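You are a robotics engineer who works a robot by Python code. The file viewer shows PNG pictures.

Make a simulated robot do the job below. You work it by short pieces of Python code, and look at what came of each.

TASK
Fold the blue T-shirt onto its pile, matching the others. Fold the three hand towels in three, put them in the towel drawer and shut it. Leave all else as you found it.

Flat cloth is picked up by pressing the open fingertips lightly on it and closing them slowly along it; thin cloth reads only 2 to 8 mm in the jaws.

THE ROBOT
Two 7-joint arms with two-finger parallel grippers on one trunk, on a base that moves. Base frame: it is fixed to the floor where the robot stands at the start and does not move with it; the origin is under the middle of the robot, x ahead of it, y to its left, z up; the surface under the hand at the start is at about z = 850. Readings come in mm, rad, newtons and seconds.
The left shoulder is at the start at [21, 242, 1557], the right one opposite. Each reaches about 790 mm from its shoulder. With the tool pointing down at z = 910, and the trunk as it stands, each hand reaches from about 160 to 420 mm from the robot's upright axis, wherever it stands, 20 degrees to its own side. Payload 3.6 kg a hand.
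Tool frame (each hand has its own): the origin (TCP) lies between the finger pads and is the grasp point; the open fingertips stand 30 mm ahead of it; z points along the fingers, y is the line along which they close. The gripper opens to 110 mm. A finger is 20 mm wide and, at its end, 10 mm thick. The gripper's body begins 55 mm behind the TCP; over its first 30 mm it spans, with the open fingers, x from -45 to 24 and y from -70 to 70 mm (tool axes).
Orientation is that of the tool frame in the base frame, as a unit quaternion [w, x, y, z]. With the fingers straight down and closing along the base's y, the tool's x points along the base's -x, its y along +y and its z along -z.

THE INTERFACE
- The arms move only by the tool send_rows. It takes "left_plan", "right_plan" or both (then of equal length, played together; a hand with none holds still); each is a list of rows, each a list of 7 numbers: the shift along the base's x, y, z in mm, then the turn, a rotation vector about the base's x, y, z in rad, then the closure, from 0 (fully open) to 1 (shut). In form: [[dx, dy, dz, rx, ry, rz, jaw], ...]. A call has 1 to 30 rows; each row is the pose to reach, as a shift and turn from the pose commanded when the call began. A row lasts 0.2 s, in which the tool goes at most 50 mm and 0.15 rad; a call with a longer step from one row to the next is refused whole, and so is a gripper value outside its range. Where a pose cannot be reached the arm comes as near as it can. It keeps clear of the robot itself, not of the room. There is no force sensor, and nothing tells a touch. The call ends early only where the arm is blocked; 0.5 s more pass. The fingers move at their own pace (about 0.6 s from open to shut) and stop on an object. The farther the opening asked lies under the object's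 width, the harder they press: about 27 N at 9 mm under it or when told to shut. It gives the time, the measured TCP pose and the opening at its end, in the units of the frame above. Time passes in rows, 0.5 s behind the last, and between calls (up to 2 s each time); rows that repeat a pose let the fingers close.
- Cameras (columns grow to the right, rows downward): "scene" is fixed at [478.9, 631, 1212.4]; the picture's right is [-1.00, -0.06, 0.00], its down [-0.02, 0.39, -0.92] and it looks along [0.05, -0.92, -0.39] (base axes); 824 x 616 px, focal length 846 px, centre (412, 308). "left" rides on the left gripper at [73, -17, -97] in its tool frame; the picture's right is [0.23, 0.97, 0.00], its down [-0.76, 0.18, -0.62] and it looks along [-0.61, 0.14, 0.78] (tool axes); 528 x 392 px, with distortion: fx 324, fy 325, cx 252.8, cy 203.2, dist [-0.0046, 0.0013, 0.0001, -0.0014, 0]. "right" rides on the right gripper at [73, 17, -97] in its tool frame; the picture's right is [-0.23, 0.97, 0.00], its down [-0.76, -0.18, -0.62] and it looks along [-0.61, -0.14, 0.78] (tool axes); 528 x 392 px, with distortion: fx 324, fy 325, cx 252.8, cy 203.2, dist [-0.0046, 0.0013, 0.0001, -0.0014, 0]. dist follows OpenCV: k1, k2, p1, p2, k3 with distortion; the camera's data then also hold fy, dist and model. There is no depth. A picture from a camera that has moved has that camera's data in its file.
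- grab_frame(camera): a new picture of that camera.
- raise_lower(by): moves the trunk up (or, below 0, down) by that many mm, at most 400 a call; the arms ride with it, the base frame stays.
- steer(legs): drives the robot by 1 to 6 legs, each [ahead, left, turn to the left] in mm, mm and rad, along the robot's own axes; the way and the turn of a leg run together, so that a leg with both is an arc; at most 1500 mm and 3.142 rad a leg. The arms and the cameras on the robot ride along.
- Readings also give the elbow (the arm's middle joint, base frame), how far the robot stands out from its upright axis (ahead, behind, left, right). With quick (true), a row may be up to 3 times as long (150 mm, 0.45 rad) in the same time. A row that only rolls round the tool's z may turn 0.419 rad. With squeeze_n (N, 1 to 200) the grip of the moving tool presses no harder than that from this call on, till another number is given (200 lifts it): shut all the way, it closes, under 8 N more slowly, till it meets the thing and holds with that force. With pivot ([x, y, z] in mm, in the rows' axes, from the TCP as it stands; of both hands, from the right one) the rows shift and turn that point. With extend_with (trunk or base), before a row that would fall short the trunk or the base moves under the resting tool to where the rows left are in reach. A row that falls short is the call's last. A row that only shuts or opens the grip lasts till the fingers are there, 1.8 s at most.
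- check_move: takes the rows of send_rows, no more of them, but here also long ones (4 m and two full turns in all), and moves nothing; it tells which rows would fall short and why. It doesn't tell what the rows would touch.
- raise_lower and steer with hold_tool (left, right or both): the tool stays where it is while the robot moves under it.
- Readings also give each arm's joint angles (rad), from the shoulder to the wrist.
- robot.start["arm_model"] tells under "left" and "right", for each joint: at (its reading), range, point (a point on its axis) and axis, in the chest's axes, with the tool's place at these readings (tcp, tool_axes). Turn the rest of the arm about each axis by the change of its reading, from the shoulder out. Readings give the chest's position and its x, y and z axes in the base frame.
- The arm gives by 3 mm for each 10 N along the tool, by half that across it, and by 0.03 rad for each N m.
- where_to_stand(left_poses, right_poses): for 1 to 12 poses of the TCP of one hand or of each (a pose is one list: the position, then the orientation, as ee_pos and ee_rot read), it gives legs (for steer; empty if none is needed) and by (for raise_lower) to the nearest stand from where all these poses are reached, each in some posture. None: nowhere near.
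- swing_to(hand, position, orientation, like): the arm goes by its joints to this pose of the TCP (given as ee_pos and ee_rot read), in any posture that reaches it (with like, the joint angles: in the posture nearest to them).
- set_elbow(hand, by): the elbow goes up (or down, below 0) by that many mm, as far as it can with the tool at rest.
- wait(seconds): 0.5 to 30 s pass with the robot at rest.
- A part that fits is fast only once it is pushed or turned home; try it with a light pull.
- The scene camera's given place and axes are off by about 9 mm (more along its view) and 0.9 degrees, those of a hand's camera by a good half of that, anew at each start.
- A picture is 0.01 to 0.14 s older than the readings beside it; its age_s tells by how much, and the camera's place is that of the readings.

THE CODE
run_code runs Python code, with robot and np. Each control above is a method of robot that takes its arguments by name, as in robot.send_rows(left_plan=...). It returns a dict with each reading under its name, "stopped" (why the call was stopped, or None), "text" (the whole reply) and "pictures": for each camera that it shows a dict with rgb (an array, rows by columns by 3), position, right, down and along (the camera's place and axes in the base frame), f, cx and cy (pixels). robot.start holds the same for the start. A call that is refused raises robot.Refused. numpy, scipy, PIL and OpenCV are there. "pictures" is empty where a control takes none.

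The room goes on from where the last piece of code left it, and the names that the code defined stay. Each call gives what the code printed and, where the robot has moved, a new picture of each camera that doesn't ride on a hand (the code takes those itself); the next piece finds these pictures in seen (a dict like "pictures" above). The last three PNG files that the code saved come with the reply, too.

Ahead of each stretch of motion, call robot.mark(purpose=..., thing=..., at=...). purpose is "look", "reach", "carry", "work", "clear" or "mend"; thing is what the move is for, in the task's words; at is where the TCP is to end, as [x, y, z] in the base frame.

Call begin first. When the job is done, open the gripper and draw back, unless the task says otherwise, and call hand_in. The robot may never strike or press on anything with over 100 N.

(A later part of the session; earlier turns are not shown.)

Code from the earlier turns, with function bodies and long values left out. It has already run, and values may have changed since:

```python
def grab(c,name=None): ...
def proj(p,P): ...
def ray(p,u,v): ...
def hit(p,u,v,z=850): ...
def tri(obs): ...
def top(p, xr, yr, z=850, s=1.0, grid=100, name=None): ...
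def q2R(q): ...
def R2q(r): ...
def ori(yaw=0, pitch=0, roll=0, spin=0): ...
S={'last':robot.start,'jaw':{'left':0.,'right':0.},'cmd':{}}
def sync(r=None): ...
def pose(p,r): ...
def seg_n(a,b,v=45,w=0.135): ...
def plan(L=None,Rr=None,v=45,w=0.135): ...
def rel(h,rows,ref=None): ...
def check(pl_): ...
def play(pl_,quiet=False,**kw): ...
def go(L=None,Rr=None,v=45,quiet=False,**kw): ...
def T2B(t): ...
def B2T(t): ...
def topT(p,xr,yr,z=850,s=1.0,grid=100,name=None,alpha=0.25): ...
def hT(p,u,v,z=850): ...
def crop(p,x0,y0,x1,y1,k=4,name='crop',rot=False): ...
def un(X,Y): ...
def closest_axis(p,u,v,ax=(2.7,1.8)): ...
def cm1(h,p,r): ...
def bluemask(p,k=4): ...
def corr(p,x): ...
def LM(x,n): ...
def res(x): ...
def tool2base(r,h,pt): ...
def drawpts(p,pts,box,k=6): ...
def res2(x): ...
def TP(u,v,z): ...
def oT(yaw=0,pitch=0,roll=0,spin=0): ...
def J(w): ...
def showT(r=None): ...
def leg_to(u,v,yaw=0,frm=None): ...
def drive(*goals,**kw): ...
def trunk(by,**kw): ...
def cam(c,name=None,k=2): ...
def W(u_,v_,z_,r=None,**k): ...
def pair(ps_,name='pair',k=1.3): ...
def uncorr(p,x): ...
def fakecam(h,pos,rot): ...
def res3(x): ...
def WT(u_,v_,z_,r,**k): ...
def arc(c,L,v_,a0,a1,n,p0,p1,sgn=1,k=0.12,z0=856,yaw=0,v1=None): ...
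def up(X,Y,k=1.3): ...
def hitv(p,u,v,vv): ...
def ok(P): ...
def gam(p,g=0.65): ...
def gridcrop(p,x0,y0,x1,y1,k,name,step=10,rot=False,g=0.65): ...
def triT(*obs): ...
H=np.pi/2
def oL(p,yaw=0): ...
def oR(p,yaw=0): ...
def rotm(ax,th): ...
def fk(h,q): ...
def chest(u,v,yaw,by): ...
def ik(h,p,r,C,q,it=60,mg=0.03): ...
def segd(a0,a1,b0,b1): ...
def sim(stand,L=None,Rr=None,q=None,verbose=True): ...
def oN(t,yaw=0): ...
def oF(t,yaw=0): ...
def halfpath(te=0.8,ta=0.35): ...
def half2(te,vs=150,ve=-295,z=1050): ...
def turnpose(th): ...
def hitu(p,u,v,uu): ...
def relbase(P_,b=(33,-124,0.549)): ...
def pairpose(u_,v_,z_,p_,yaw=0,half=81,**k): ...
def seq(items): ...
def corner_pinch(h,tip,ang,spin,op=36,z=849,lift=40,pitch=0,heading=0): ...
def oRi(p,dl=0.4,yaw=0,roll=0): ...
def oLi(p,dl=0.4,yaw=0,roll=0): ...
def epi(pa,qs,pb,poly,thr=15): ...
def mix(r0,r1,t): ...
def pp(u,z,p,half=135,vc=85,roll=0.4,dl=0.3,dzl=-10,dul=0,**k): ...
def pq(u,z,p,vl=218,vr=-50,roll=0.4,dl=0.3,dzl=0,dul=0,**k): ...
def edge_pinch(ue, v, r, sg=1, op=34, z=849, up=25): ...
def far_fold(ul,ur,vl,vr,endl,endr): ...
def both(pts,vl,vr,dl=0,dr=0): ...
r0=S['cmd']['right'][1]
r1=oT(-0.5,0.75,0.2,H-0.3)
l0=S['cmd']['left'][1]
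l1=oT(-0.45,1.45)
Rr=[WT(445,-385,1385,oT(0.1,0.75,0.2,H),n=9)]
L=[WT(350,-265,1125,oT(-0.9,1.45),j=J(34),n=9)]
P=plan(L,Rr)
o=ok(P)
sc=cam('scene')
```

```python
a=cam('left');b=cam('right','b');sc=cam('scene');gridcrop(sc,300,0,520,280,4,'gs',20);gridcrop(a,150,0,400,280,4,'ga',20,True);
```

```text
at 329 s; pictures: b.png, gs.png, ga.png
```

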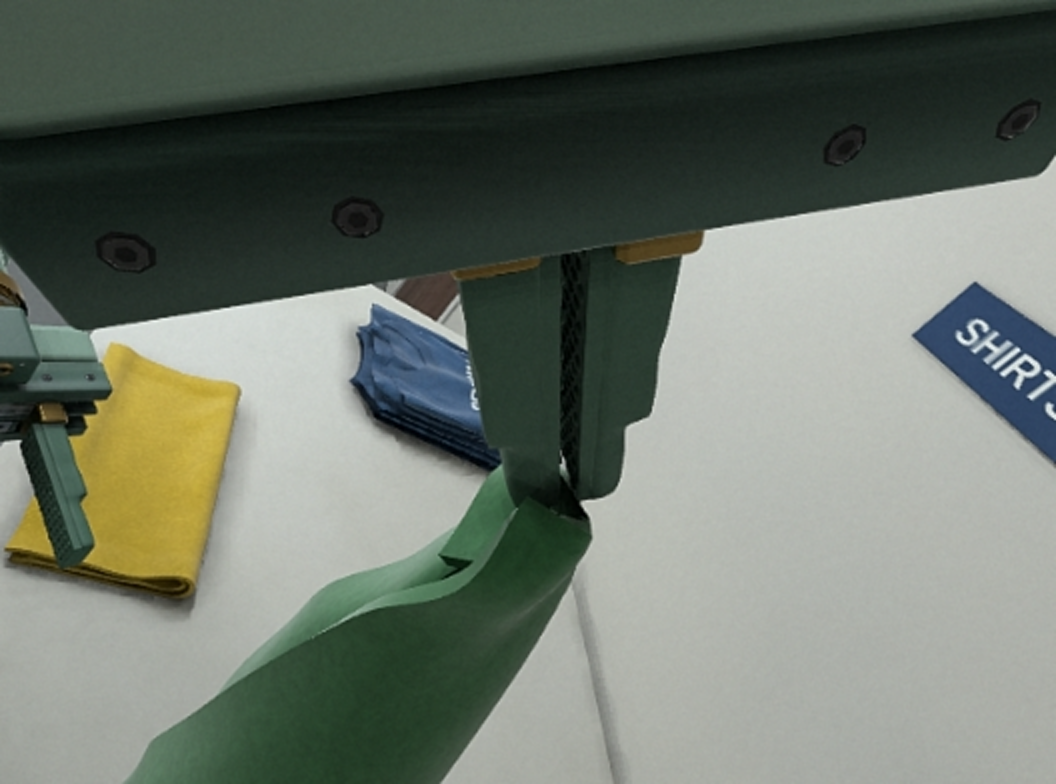

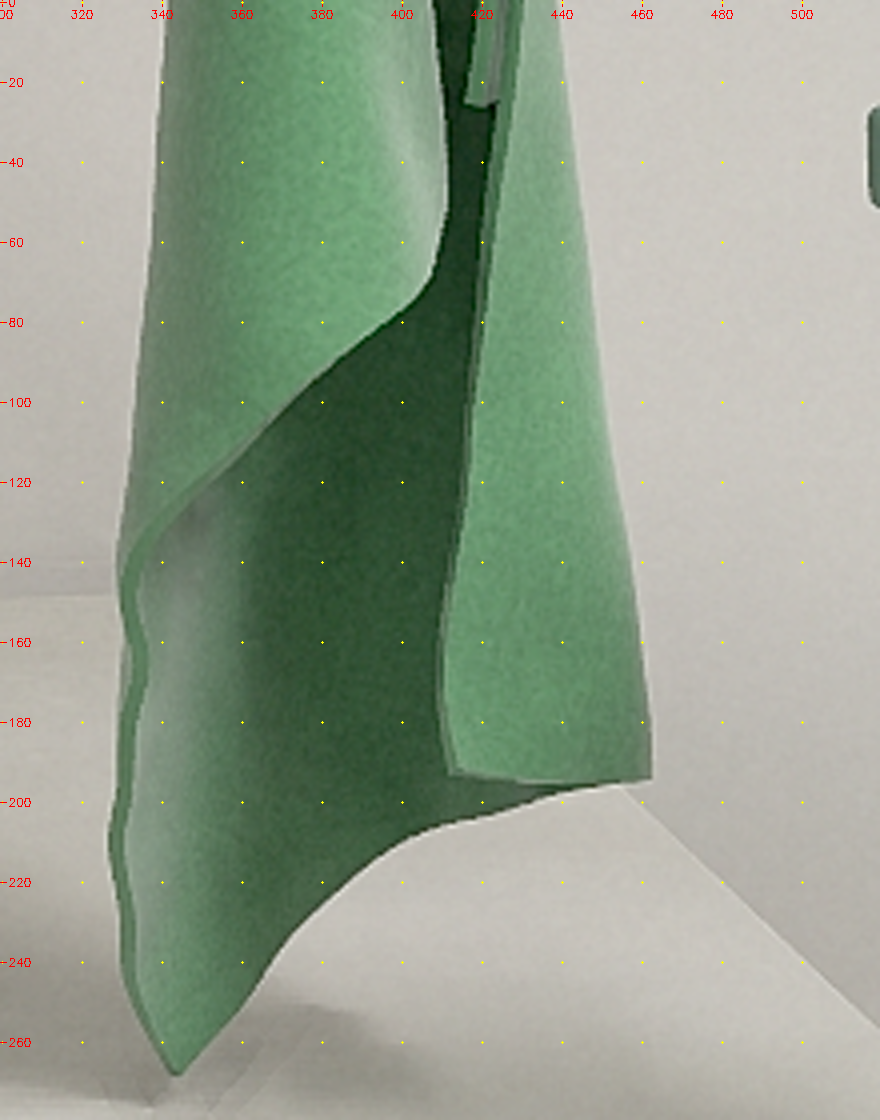

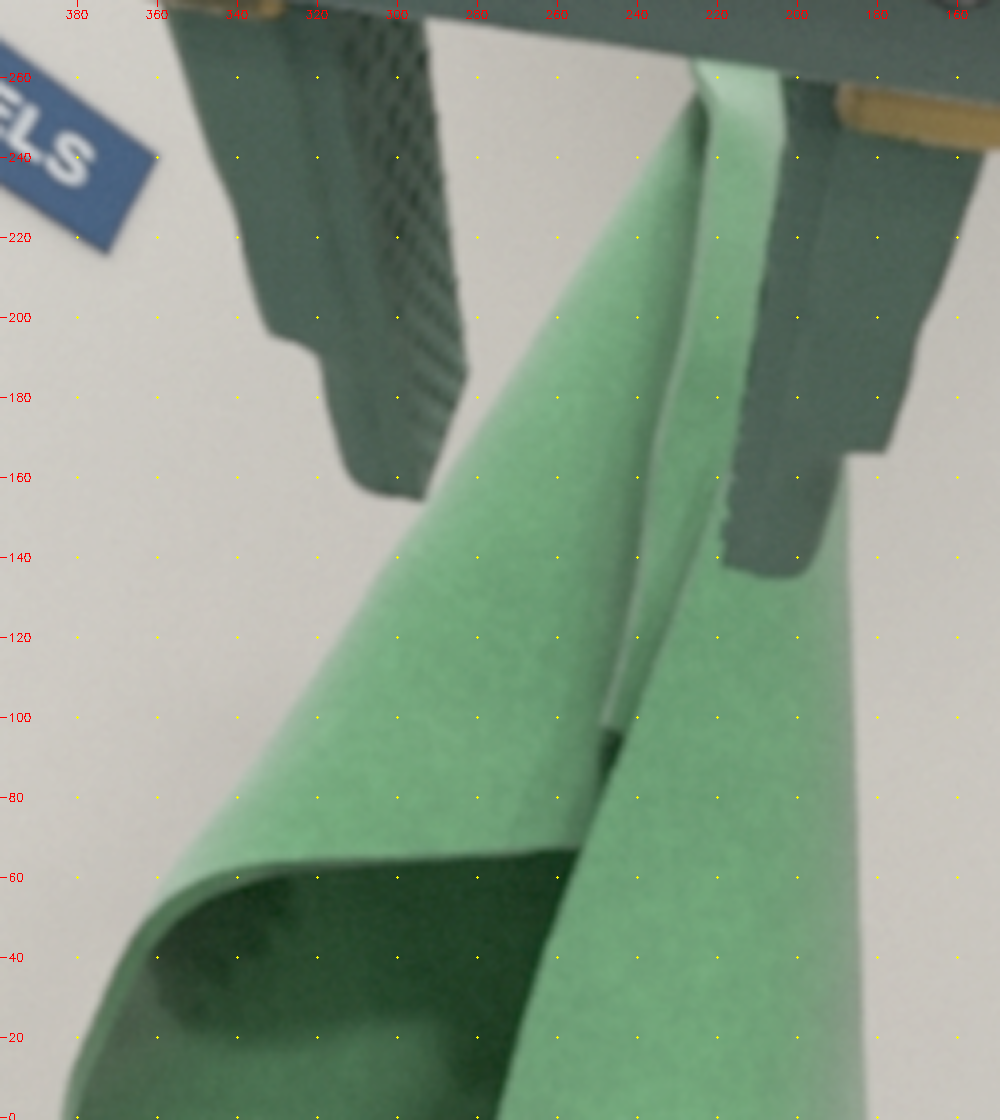

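```python
print('corner',triT((a,249,98),(sc,416.5,25)))
print('long edge');epi(a,[(230,125),(244,93),(255,65),(266,35),(275,2)],sc,[(429,0),(425,25),(421,60),(418,90),(415,125),(411,160),(413,192)],8)
print('lower edge of left flap');epi(a,[(256,67),(280,65),(300,64),(325,63),(345,58),(362,48)],sc,[(411,50),(407,70),(400,77),(380,92),(360,111),(340,130),(331,142)],8)
L=[WT(420,-270,1095,oT(-1.35,1.5)),WT(432,-330,1090,oT(-1.55,1.5)),WT(432,-400,1090,oT(-1.55,1.5)),WT(432,-400,1140,oT(-1.55,1.5))]
print(ok(plan(L)));sim((-146,-254,0,-350),L);
```

```text
corner (array([ 428., -370., 1128.]), [[-1.0, 1.9], [-0.6, 1.8]])
long edge
[230 125] [(0.4, [415.0, -371.0, 1150.0], [429.0, 3.0])]
[244  93] [(0.2, [420.0, -368.0, 1122.0], [424.0, 33.0])]
[255  65] [(0.1, [423.0, -366.0, 1100.0], [421.0, 58.0])]
[266  35] [(0.0, [426.0, -364.0, 1078.0], [419.0, 81.0])]
[275   2] [(0.5, [427.0, -364.0, 1057.0], [417.0, 102.0])]
lower edge of left flap
[256  67] [(0.2, [432.0, -374.0, 1103.0], [410.0, 54.0])]
[280  65] [(0.0, [439.0, -355.0, 1096.0], [408.0, 64.0])]
[300  64] [(0.0, [445.0, -341.0, 1091.0], [406.0, 71.0])]
[325  63] [(0.1, [457.0, -328.0, 1086.0], [397.0, 80.0])]
[345  58] [(0.2, [469.0, -321.0, 1079.0], [385.0, 88.0])]
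[362  48] [(0.2, [482.0, -319.0, 1070.0], [372.0, 99.0])]
(True, 'every row is in reach')
0  l e  0 q[ 1.1  0.6 -1.   1.6  2.3 -0.7 -0.9] el[ 159.  133. 1059.]
1  l e  1 q[ 1.2  0.3 -0.9  1.2  2.5 -1.  -1. ] el[ 194.   57. 1065.]
2  l e  0 q[ 1.2  0.1 -1.   1.1  2.4 -1.  -1. ] el[ 206.    3. 1072.]
3  l e  0 q[ 1.3  0.1 -1.   1.2  2.4 -0.9 -0.9] el[ 216.    9. 1098.]
at 329 s; pictures: scene
```

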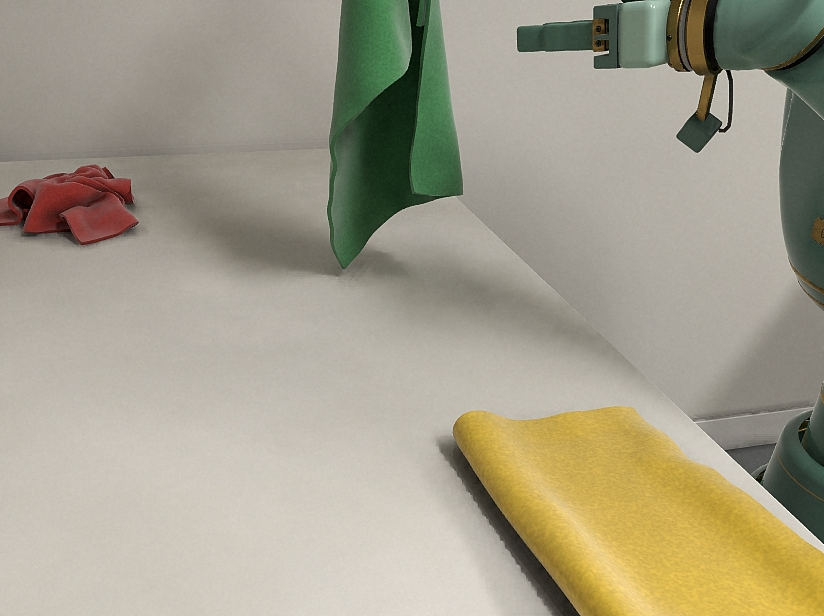

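```python
r=oT(-1.78,1.5)
L=[WT(425,-275,1085,oT(-1.45,1.5),j=1),WT(452,-335,1062,r,v=30),WT(438,-392,1062,r,v=20),WT(406,-388,1070,r,v=10)]
P=plan(L);o=ok(P);print(o,len(P['left']))
if o[0]:
    robot.mark(purpose='reach',thing='green hand towel',at=[float(x) for x in L[-1]['p']])
    play(P)
a=cam('left','a');sc=cam('scene');gridcrop(sc,300,0,560,200,4,'gs',20);
```

```text
(True, 'every row is in reach') 15
t 333.2 stopped None | baseT [-146. -254.] -0.002 chestT [-100. -252. 1210.] bow 0.129
   left [ 412.8 -359.4 1071.8] w 0.0 elbow [ 193.  -44. 1060.] [ 1.13 -0.05 -0.64  0.86  2.4  -1.53 -0.91]
   right [ 426.3 -394.  1406.1] w 2.3 elbow [ 204. -577. 1306.] [ 1.96  0.33 -0.71  1.3   2.01 -2.38 -0.06]
at 334 s; pictures: scene, a.png, gs.png
```

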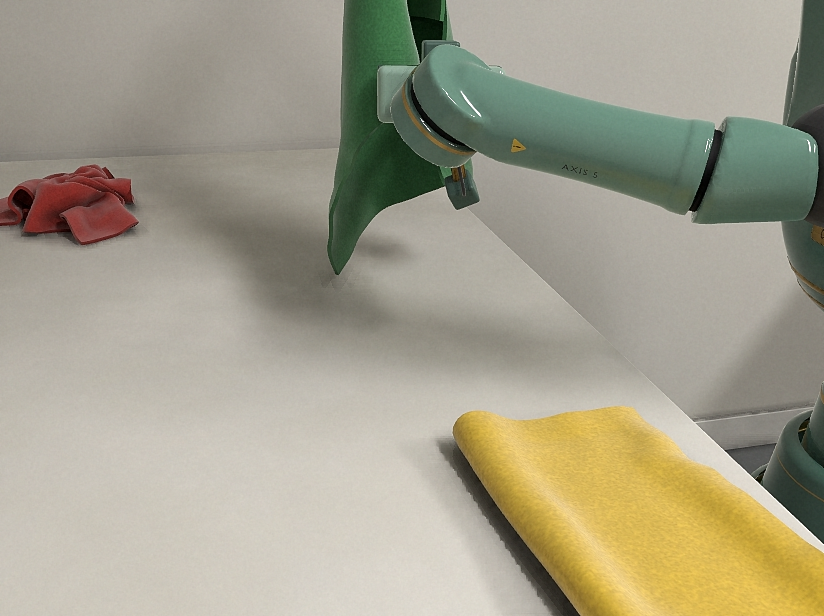

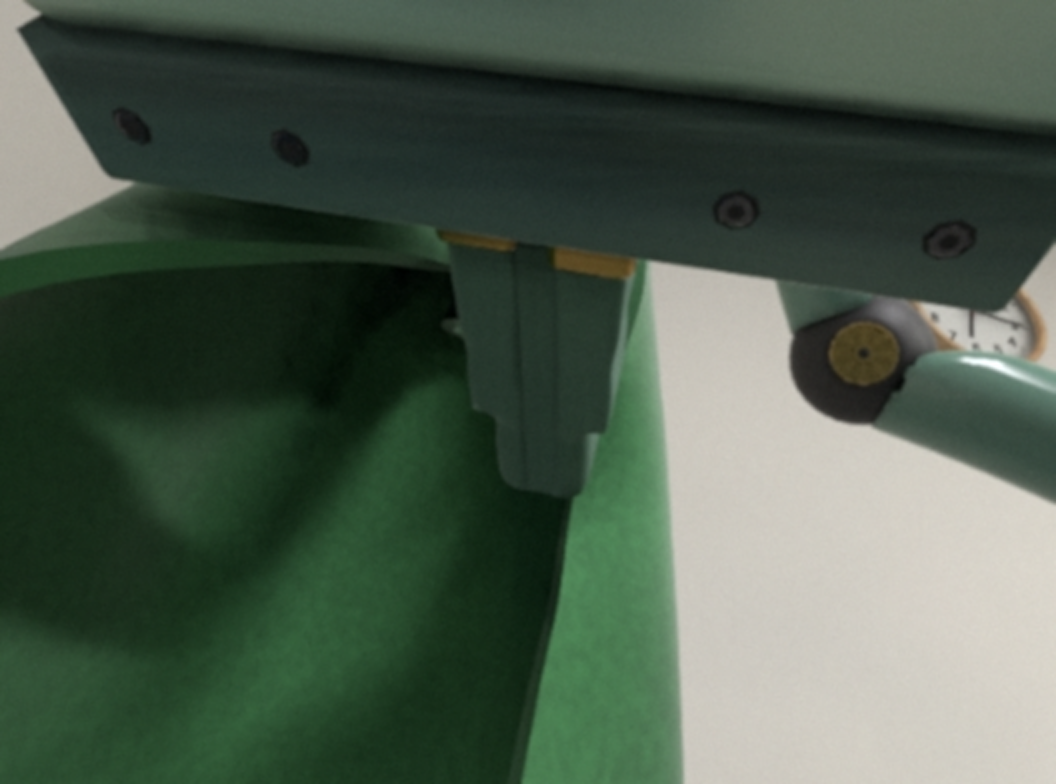

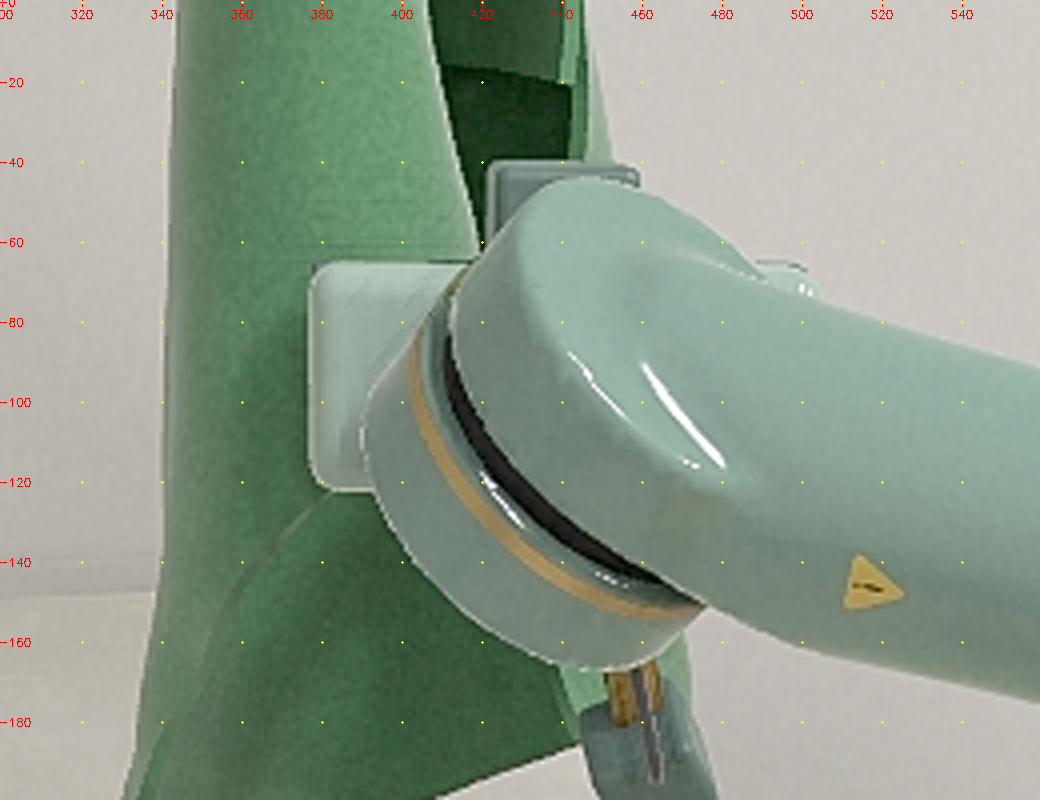

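```python
a=cam('left');sc=cam('scene');gridcrop(sc,380,0,480,70,10,'gs',10,g=0.5);gridcrop(a,180,100,400,300,5,'ga',20,True,0.45)
epi(a,[un(*q) for q in [(570,510),(555,600),(535,700),(517,780)]],sc,[(443,0),(443,40),(441,100),(437,165)],20)
print([hitv(sc,441,20,v) for v in (-360,-375,-390)],[hitv(sc,410,15,v) for v in (-400,-420,-440)])
print([hT(a,*un(445,323),z) for z in (1110,1120,1130)],[hT(a,*un(440,258),z) for z in (1095,1105)])
for yaw,pit in [(-1.5,2.1),(-1.4,2.3)]:
    L=[WT(412,-398,1095,oT(yaw,pit)),WT(414,-412,1140,oT(yaw,pit))]
    print(ok(plan(L)));sim((-146,-254,0,-350),L)
```

```text
[242. 136.] [(0.1, [397.0, -385.0, 1057.0], [441.0, 98.0])]
[250.  91.] [(0.1, [394.0, -396.0, 1040.0], [440.0, 112.0])]
[260.  41.] [(0.1, [392.0, -406.0, 1020.0], [439.0, 129.0])]
[269.   1.] [(0.3, [391.0, -410.0, 1005.0], [438.0, 142.0])]
[array([ 405., -360., 1135.]), array([ 401., -375., 1133.]), array([ 397., -390., 1132.])] [array([ 426., -400., 1136.]), array([ 421., -420., 1135.]), array([ 416., -440., 1133.])]
[array([ 442.4, -405.7, 1110. ]), array([ 444.8, -420.1, 1120. ]), array([ 447.2, -434.5, 1130. ])] [array([ 441.5, -360.6, 1095. ]), array([ 444.2, -372.5, 1105. ])]
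(True, 'every row is in reach')
0  l e  0 q[ 0.8 -0.2 -0.3  1.   2.5 -1.3 -1.4] el[133. -93. 987.]
1  l e  0 q[ 0.9 -0.2 -0.4  1.   2.5 -1.2 -1.3] el[141. -98. 997.]
(True, 'every row is in reach')
0  l e  0 q[ 0.8 -0.3 -0.2  0.8  2.7 -1.4 -1.6] el[ 120. -123.  989.]
1  l e  0 q[ 0.8 -0.4 -0.3  0.9  2.6 -1.3 -1.6] el[ 122. -131.  995.]
at 336 s; pictures: scene, gs.png, ga.png
```

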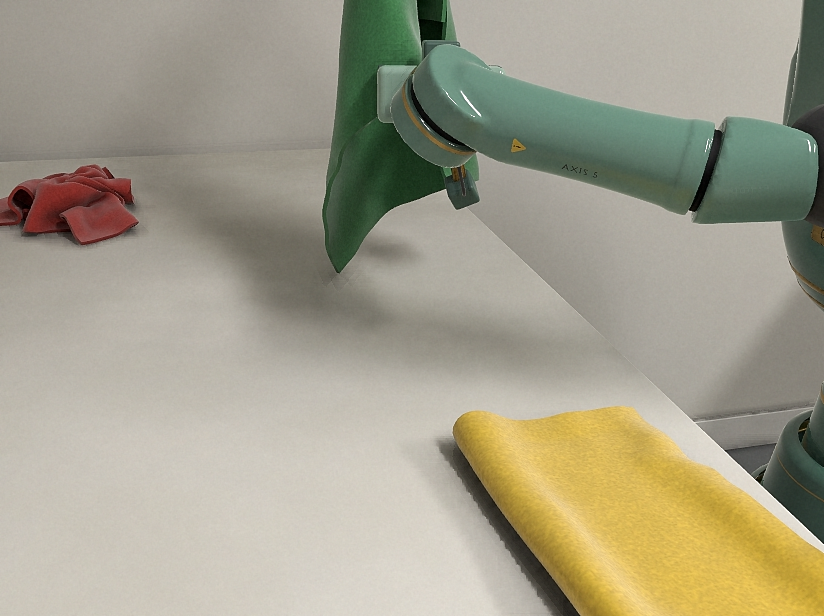

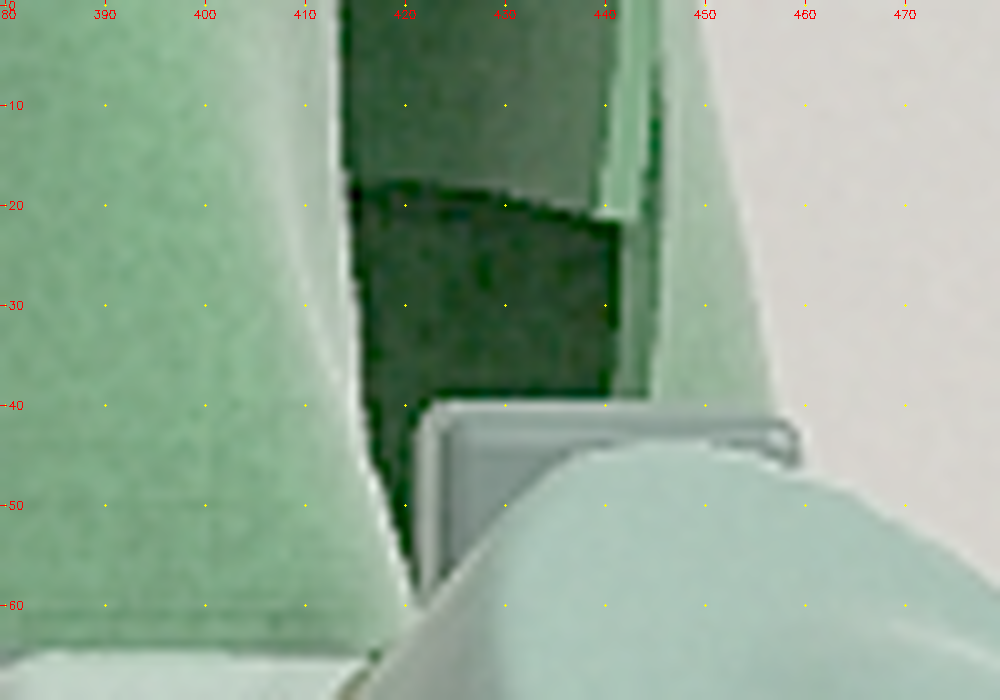

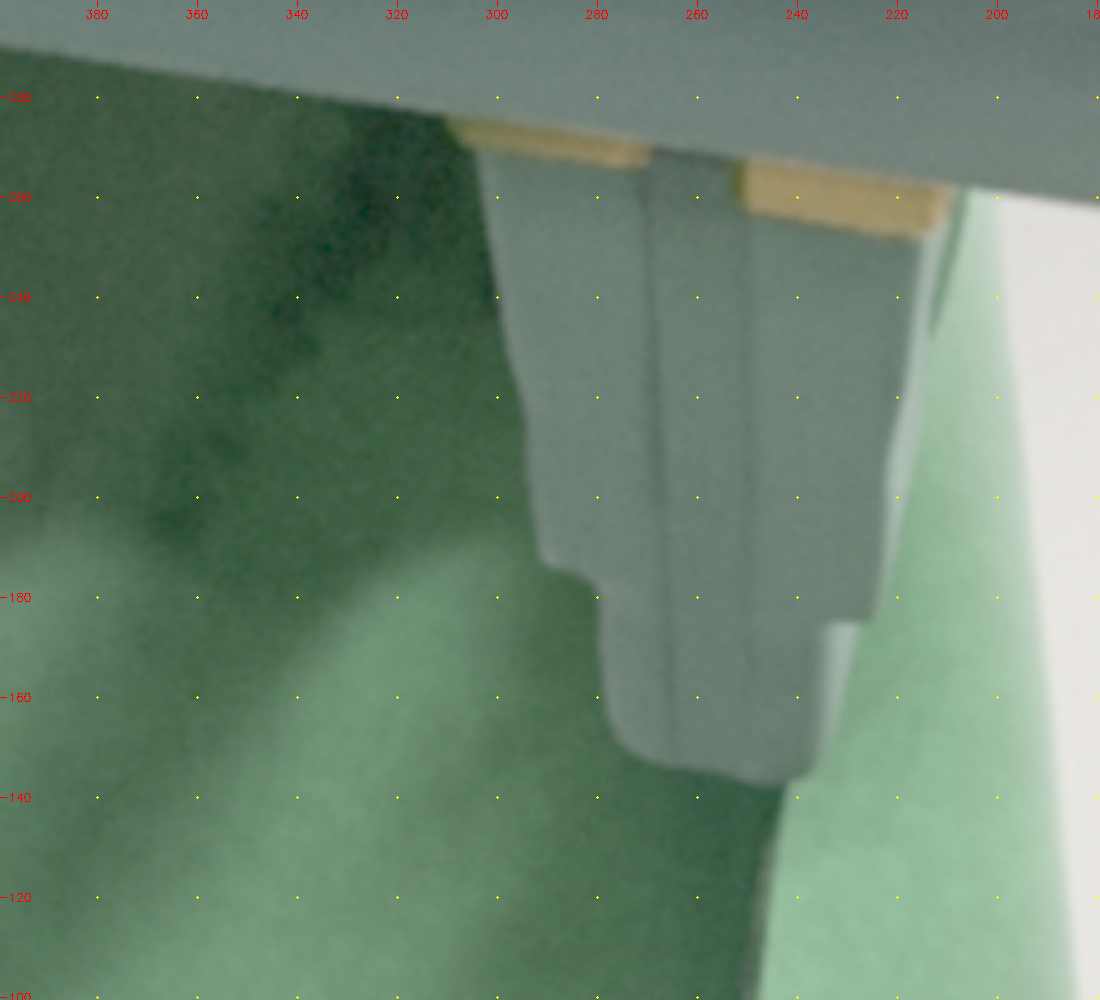

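```python
r=oT(-1.3,1.7)
L=[WT(404,-410,1075,oT(-1.4,1.55),v=8),WT(417,-410,1100,r,j=J(26),v=8)]
P=plan(L);o=ok(P);print(o,len(P['left']))
if o[0]:
    robot.mark(purpose='reach',thing='green hand towel',at=[float(x) for x in L[-1]['p']])
    play(P)
a=cam('left');sc=cam('scene');gridcrop(sc,360,0,520,100,6,'gs',10,g=0.5);gridcrop(a,130,60,400,300,4,'ga',20,True,0.45);
```

```text
(True, 'every row is in reach') 7
t 339.1 stopped None | baseT [-146. -254.] -0.002 chestT [-100. -252. 1210.] bow 0.129
   left [ 409.9 -381.9 1095.8] w 25.7 elbow [139. -34. 985.] [ 0.83 -0.02 -0.64  1.4   1.85 -0.75 -0.88]
   right [ 426.4 -394.1 1406.1] w 2.3 elbow [ 204. -577. 1306.] [ 1.96  0.33 -0.71  1.3   2.01 -2.38 -0.06]
at 339 s; pictures: scene, gs.png, ga.png
```

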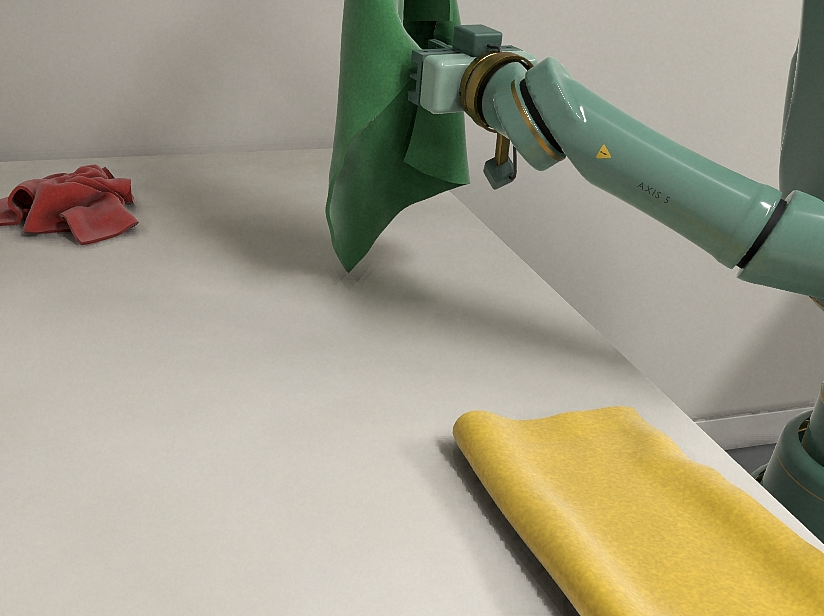

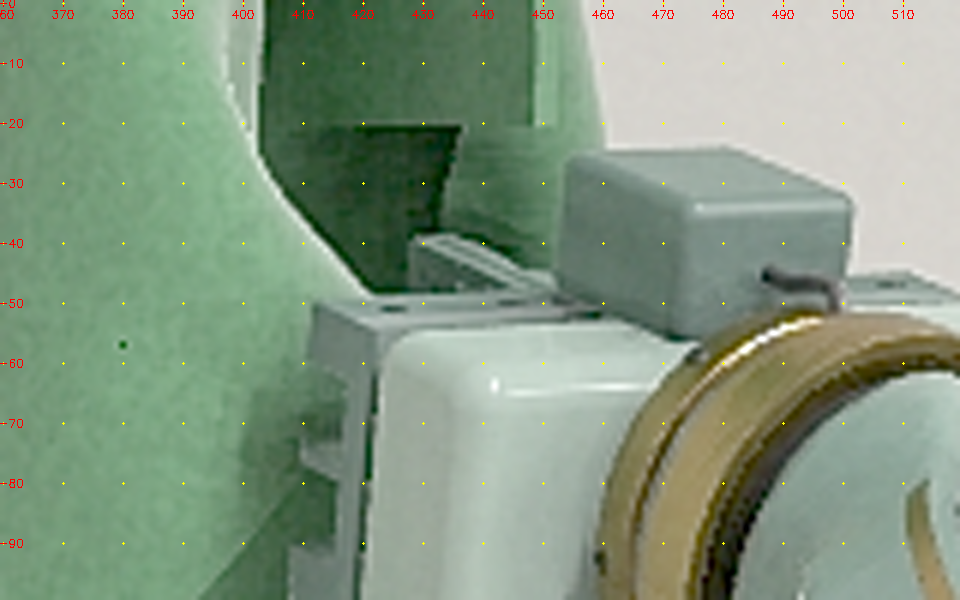

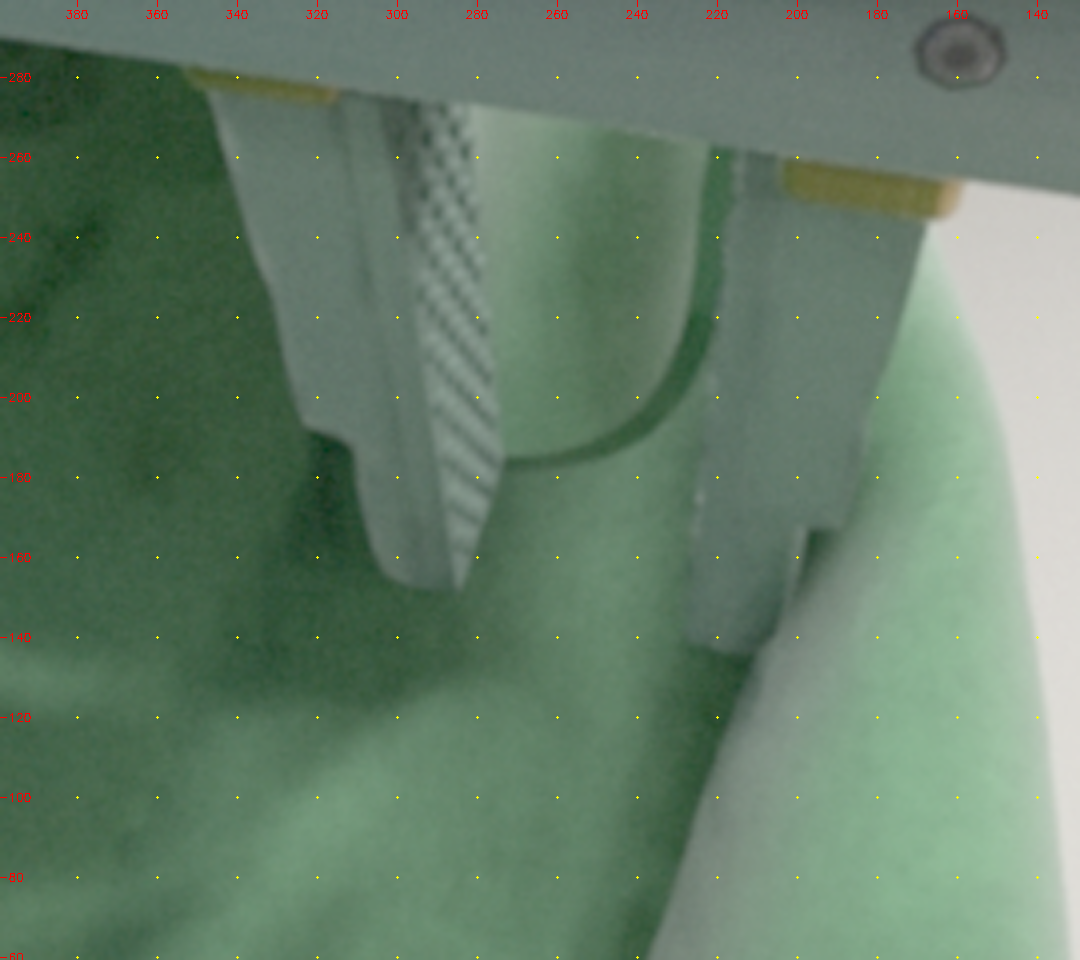

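```python
a=cam('left');sc=cam('scene');gridcrop(sc,360,0,520,100,6,'gs',10,g=0.5);gridcrop(a,130,60,400,300,4,'ga',20,True,0.45)
for z in (1128,1133):
    print(z,[hT(a,*q,z).round().tolist() for q in [(272,183),(245,188),(230,204),(222,230),(218,262)]])
print([hitv(sc,450,21,v).tolist() for v in (-350,-360,-370,-380,-390)],[hitv(sc,436,22,v).tolist() for v in (-400,-410,-420)])
p0,r0=S['cmd']['left']
for nm,t in (('tip-u',[-10,-13,30]),('tip+u',[-10,13,30]),('tcp-u',[-10,-13,0])):
    X=p0+r0.apply(t);print(nm,B2T(X).round(),proj(sc,X).round(1),proj(a,X).round(1))
```

```text
1128 [[437.0, -428.0, 1128.0], [420.0, -423.0, 1128.0], [408.0, -411.0, 1128.0], [401.0, -394.0, 1128.0], [396.0, -376.0, 1128.0]]
1133 [[440.0, -433.0, 1133.0], [422.0, -428.0, 1133.0], [410.0, -416.0, 1133.0], [403.0, -398.0, 1133.0], [398.0, -379.0, 1133.0]]
[[399.0, -350.0, 1135.0], [396.0, -360.0, 1134.0], [393.0, -370.0, 1133.0], [390.0, -380.0, 1132.0], [387.0, -390.0, 1131.0]] [[399.0, -400.0, 1129.0], [396.0, -410.0, 1128.0], [393.0, -420.0, 1127.0]]
tip-u [ 404. -412. 1110.] [427.7  40.8] [227.3 177.9]
tip+u [ 429. -405. 1110.] [405.5  42.1] [278.1 187.9]
tcp-u [ 396. -384. 1106.] [442.9  47.9] [222.1 217.8]
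at 341 s; pictures: gs.png, ga.png
```

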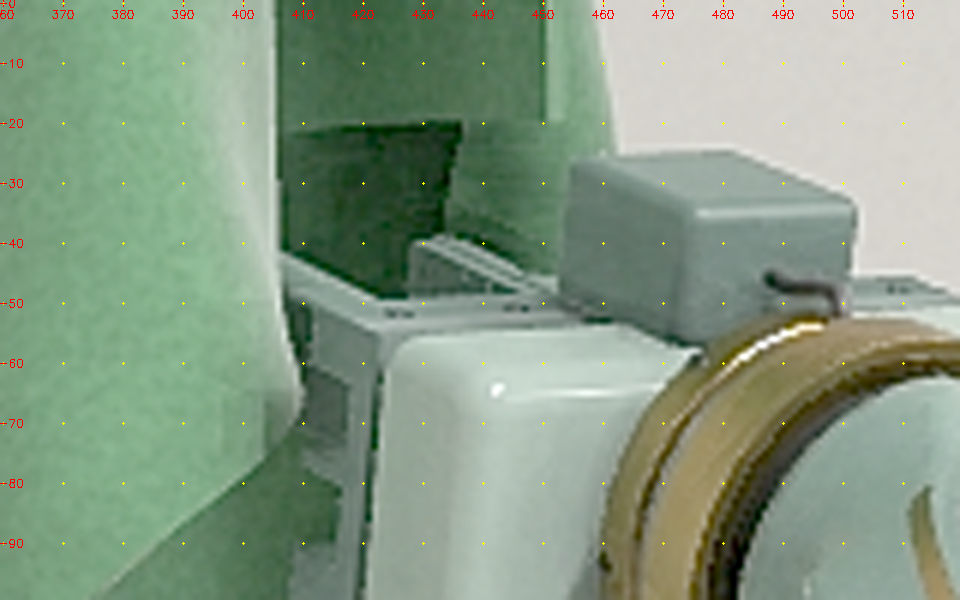

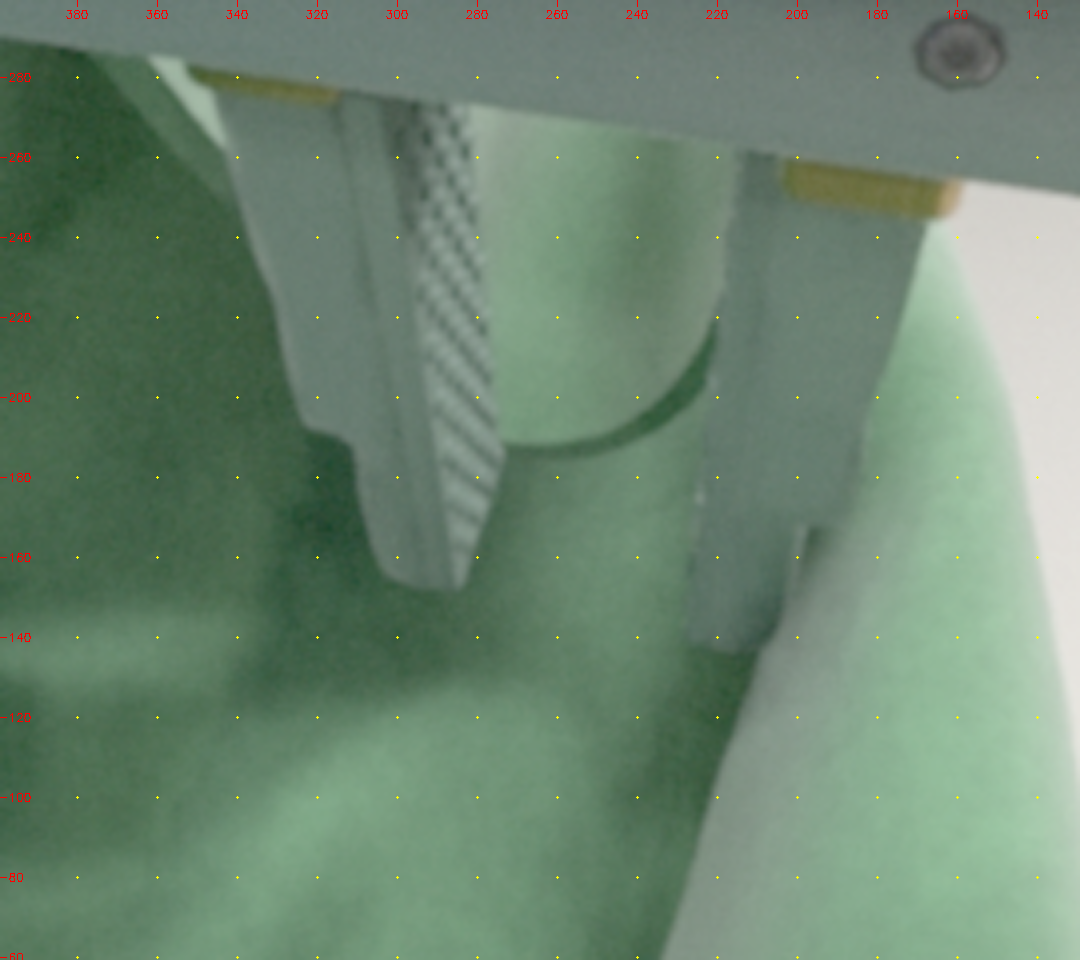

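```python
r=oT(-1.1,1.6)
L=[WT(406,-395,1113,r,j=J(26),v=6)]
P=plan(L);o=ok(P);print(o,len(P['left']))
if o[0]:
    robot.mark(purpose='reach',thing='green hand towel',at=[float(x) for x in L[-1]['p']])
    play(P)
a=cam('left');sc=cam('scene');gridcrop(sc,360,0,520,100,6,'gs',10,g=0.5);gridcrop(a,130,60,400,300,4,'ga',20,True,0.45);
```

```text
(True, 'every row is in reach') 5
t 343.6 stopped None | baseT [-146. -254.] -0.002 chestT [-100. -252. 1209.] bow 0.129
   left [ 392.9 -368.8 1112. ] w 25.7 elbow [129. -12. 975.] [ 0.79  0.06 -0.7   1.69  1.14 -0.66 -0.19]
   right [ 426.4 -394.1 1406. ] w 2.3 elbow [ 204. -577. 1306.] [ 1.96  0.33 -0.71  1.3   2.01 -2.38 -0.06]
at 344 s; pictures: scene, gs.png, ga.png
```

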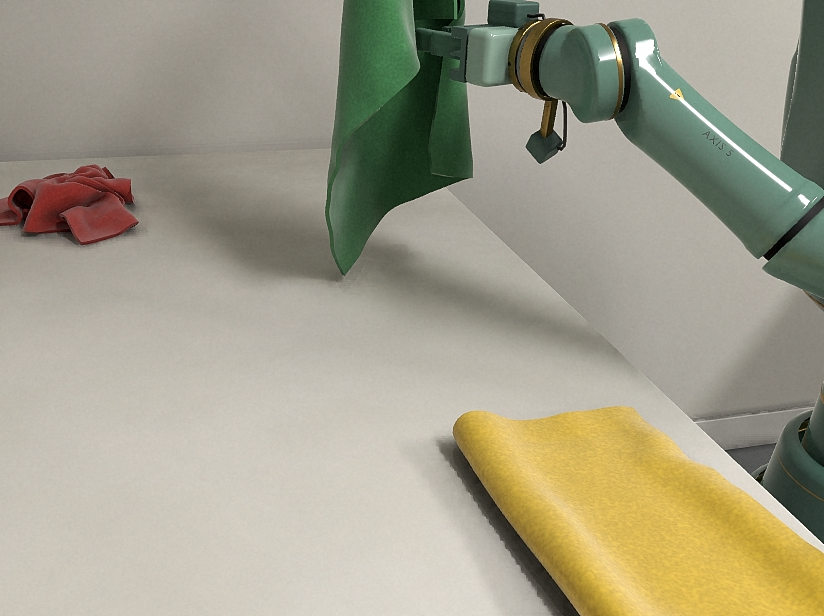

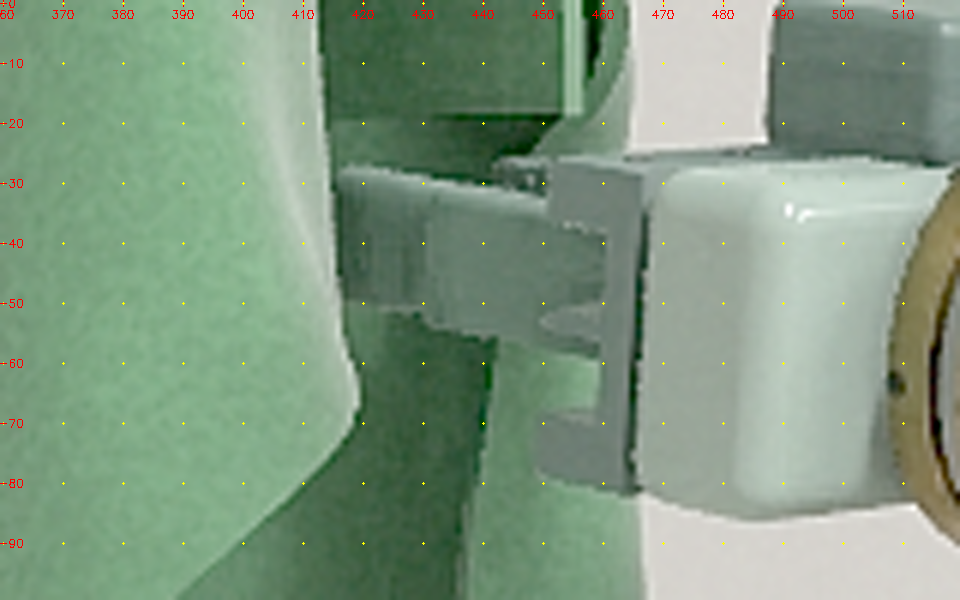

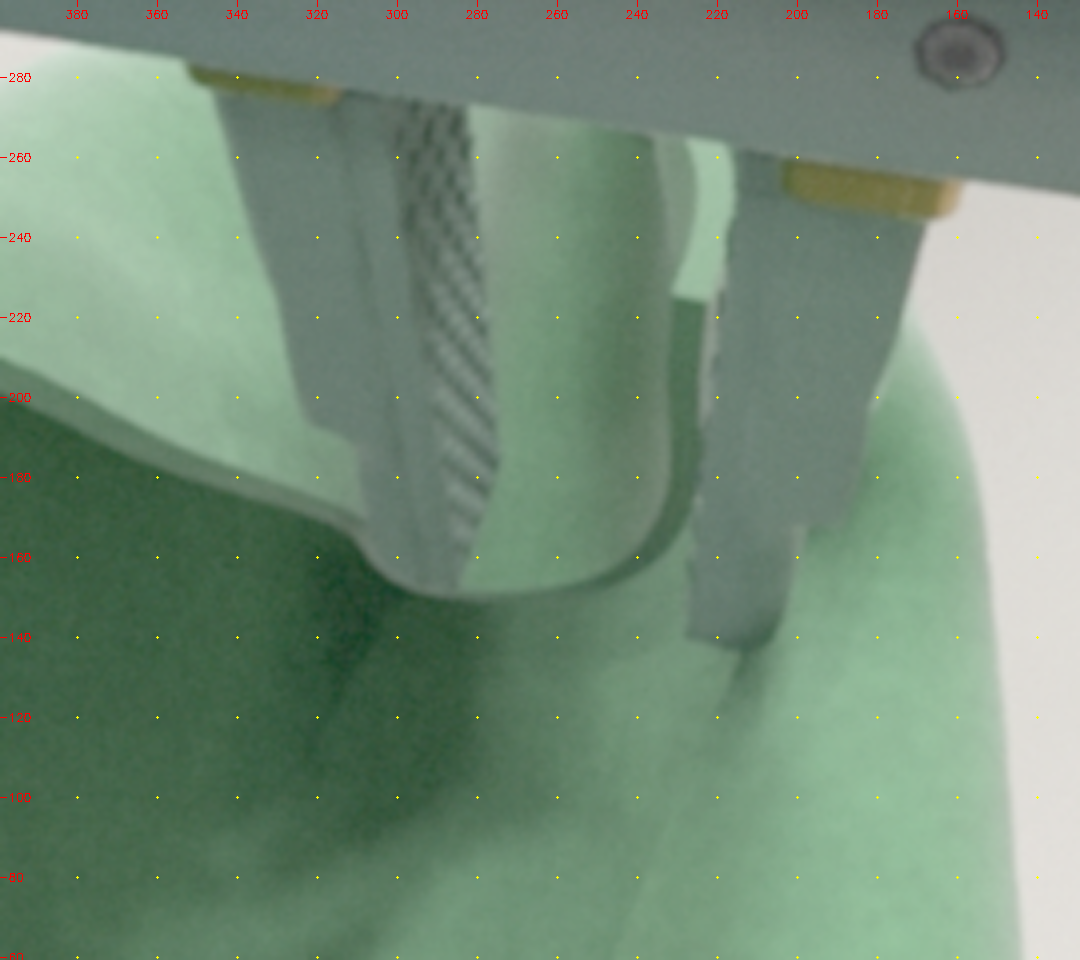

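```python
X,e=triT((a,227,225),(sc,455,18.5));print(X,e)
p0,r0=S['cmd']['left']
for z in (1129,1133):
    print(z,[(r0.inv().apply(hit(a,*q,z)-p0)).round().tolist() for q in [(227,225),(228,200),(228,178),(236,160),(255,152)]])
```

```text
[ 386. -379. 1134.] [[-1.2, 1.1], [-0.6, 0.5]]
1129 [[-17.0, -10.0, 3.0], [-16.0, -11.0, 20.0], [-16.0, -12.0, 38.0], [-15.0, -9.0, 56.0], [-15.0, 2.0, 69.0]]
1133 [[-21.0, -10.0, 7.0], [-20.0, -11.0, 25.0], [-20.0, -12.0, 44.0], [-19.0, -9.0, 63.0], [-19.0, 3.0, 76.0]]
at 344 s; pictures: none, as the robot has not moved
```

```python
L=[WT(405,-398,1118,r,j=J(32),n=2),WT(405,-398,1143,r,v=9)]
P=plan(L);o=ok(P);print(o,len(P['left']))
if o[0]:
    robot.mark(purpose='reach',thing='green hand towel',at=[float(x) for x in L[-1]['p']])
    play(P)
a=cam('left');sc=cam('scene');gridcrop(sc,360,0,520,100,6,'gs',10,g=0.5);gridcrop(a,130,60,400,300,4,'ga',20,True,0.45);
```

```text
(True, 'every row is in reach') 5
t 347.0 stopped None | baseT [-146. -254.] -0.002 chestT [-100. -252. 1209.] bow 0.129
   left [ 391.6 -372.5 1142.2] w 31.9 elbow [140. -20. 985.] [ 0.84  0.03 -0.68  1.72  1.1  -0.74 -0.08]
   right [ 426.2 -394.  1406.1] w 2.3 elbow [ 204. -577. 1306.] [ 1.96  0.33 -0.71  1.3   2.01 -2.38 -0.06]
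at 347 s; pictures: scene, gs.png, ga.png
```

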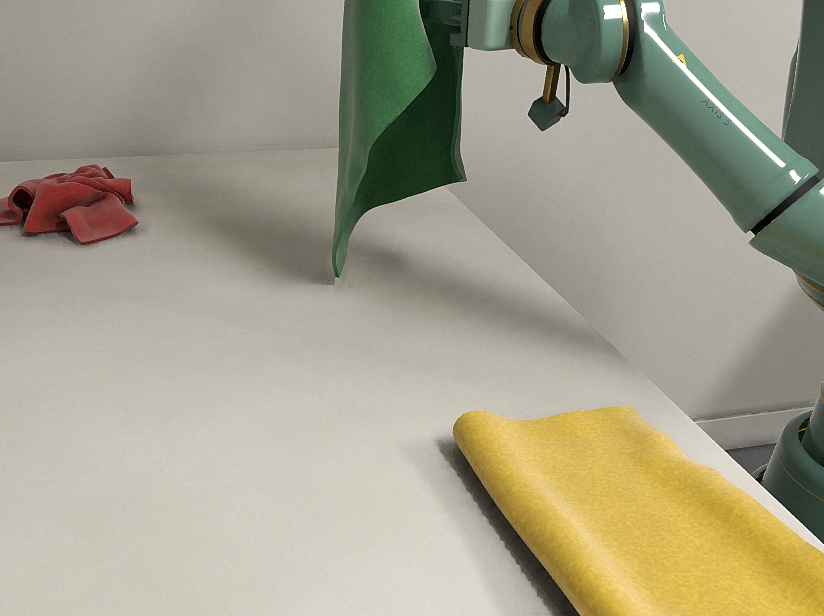

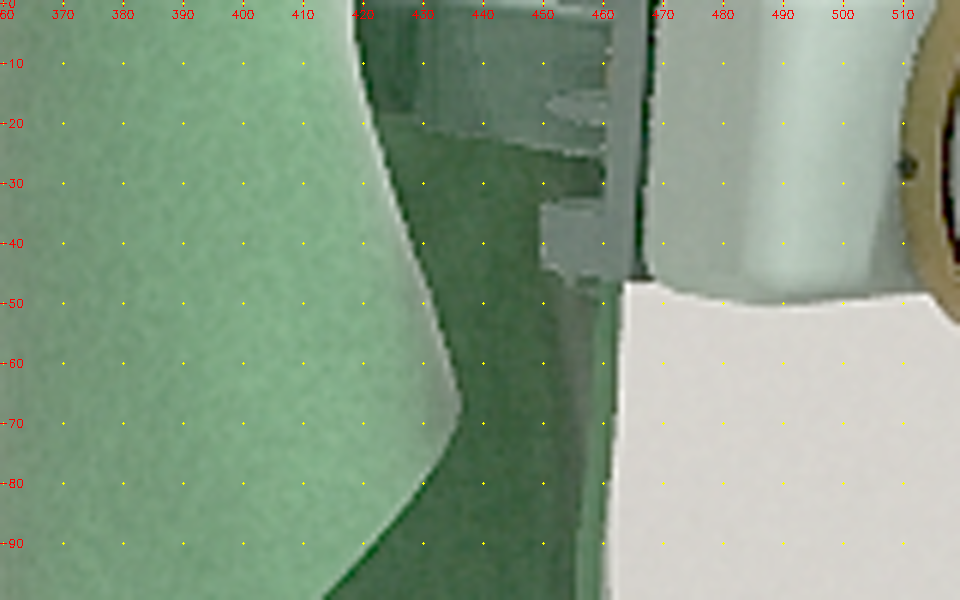

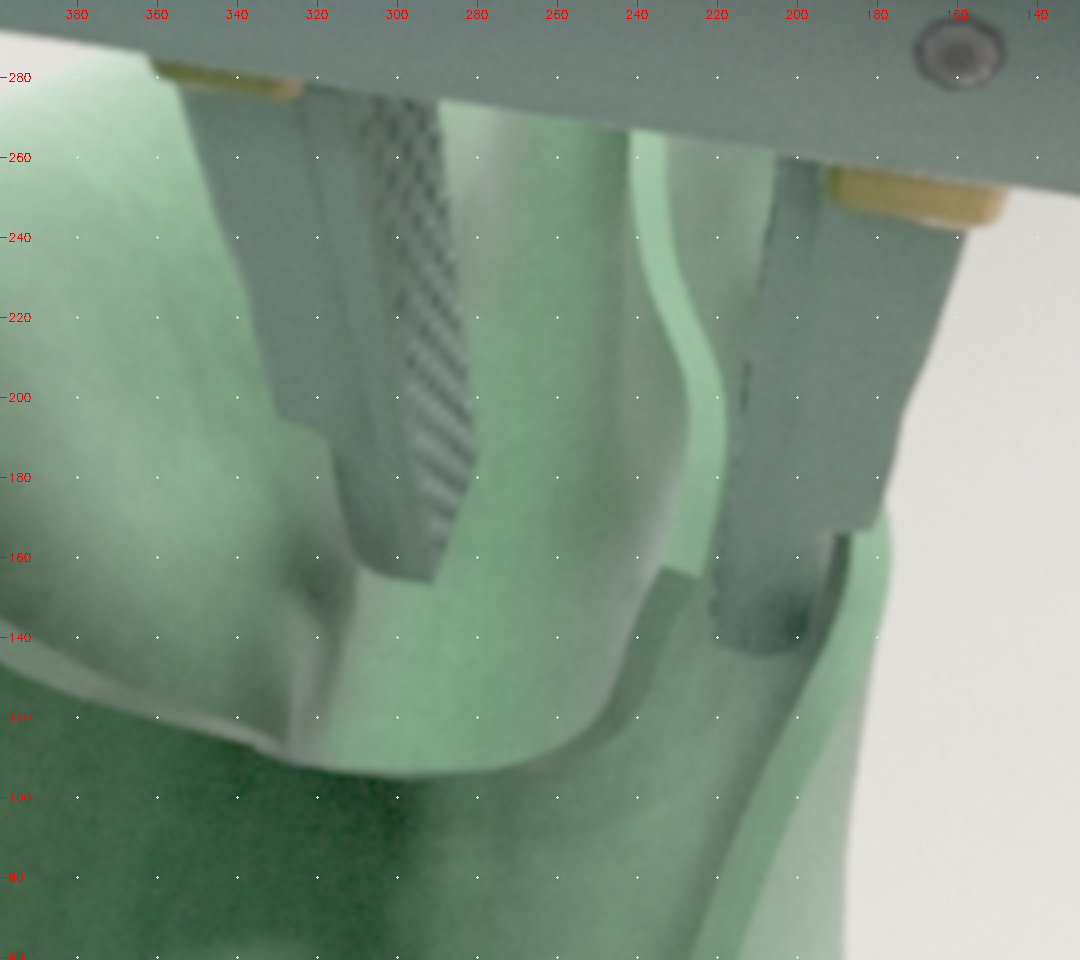

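```python
p0,r0=S['cmd']['left']
print([(r0.inv().apply(hit(a,229,157,z)-p0)).round().tolist() for z in (1129,1133)])
w=dict(p=p0+r0.apply([0,0,8]),r=r,v=8);w2=dict(p=p0+r0.apply([0,-6,9]),r=r,j=1,n=5)
robot.mark(purpose='reach',thing='green hand towel',at=[float(x) for x in w2['p']])
go([w,w2,dict(n=1)])
a=cam('left');gridcrop(a,130,60,400,300,4,'ga',20,True,0.45);b=cam('right','b')
```

```text
[[13.0, -16.0, 10.0], [10.0, -16.0, 16.0]]
t 348.8 stopped None | baseT [-146. -254.] -0.002 chestT [-100. -252. 1209.] bow 0.129
   left [ 390.6 -383.1 1142.3] w 2.9 elbow [140. -30. 985.] [ 0.84  0.   -0.69  1.7   1.07 -0.74 -0.07]
   right [ 426.3 -394.1 1406.1] w 2.3 elbow [ 204. -577. 1306.] [ 1.96  0.33 -0.71  1.3   2.01 -2.38 -0.06]
at 349 s; pictures: scene, ga.png, b.png
```

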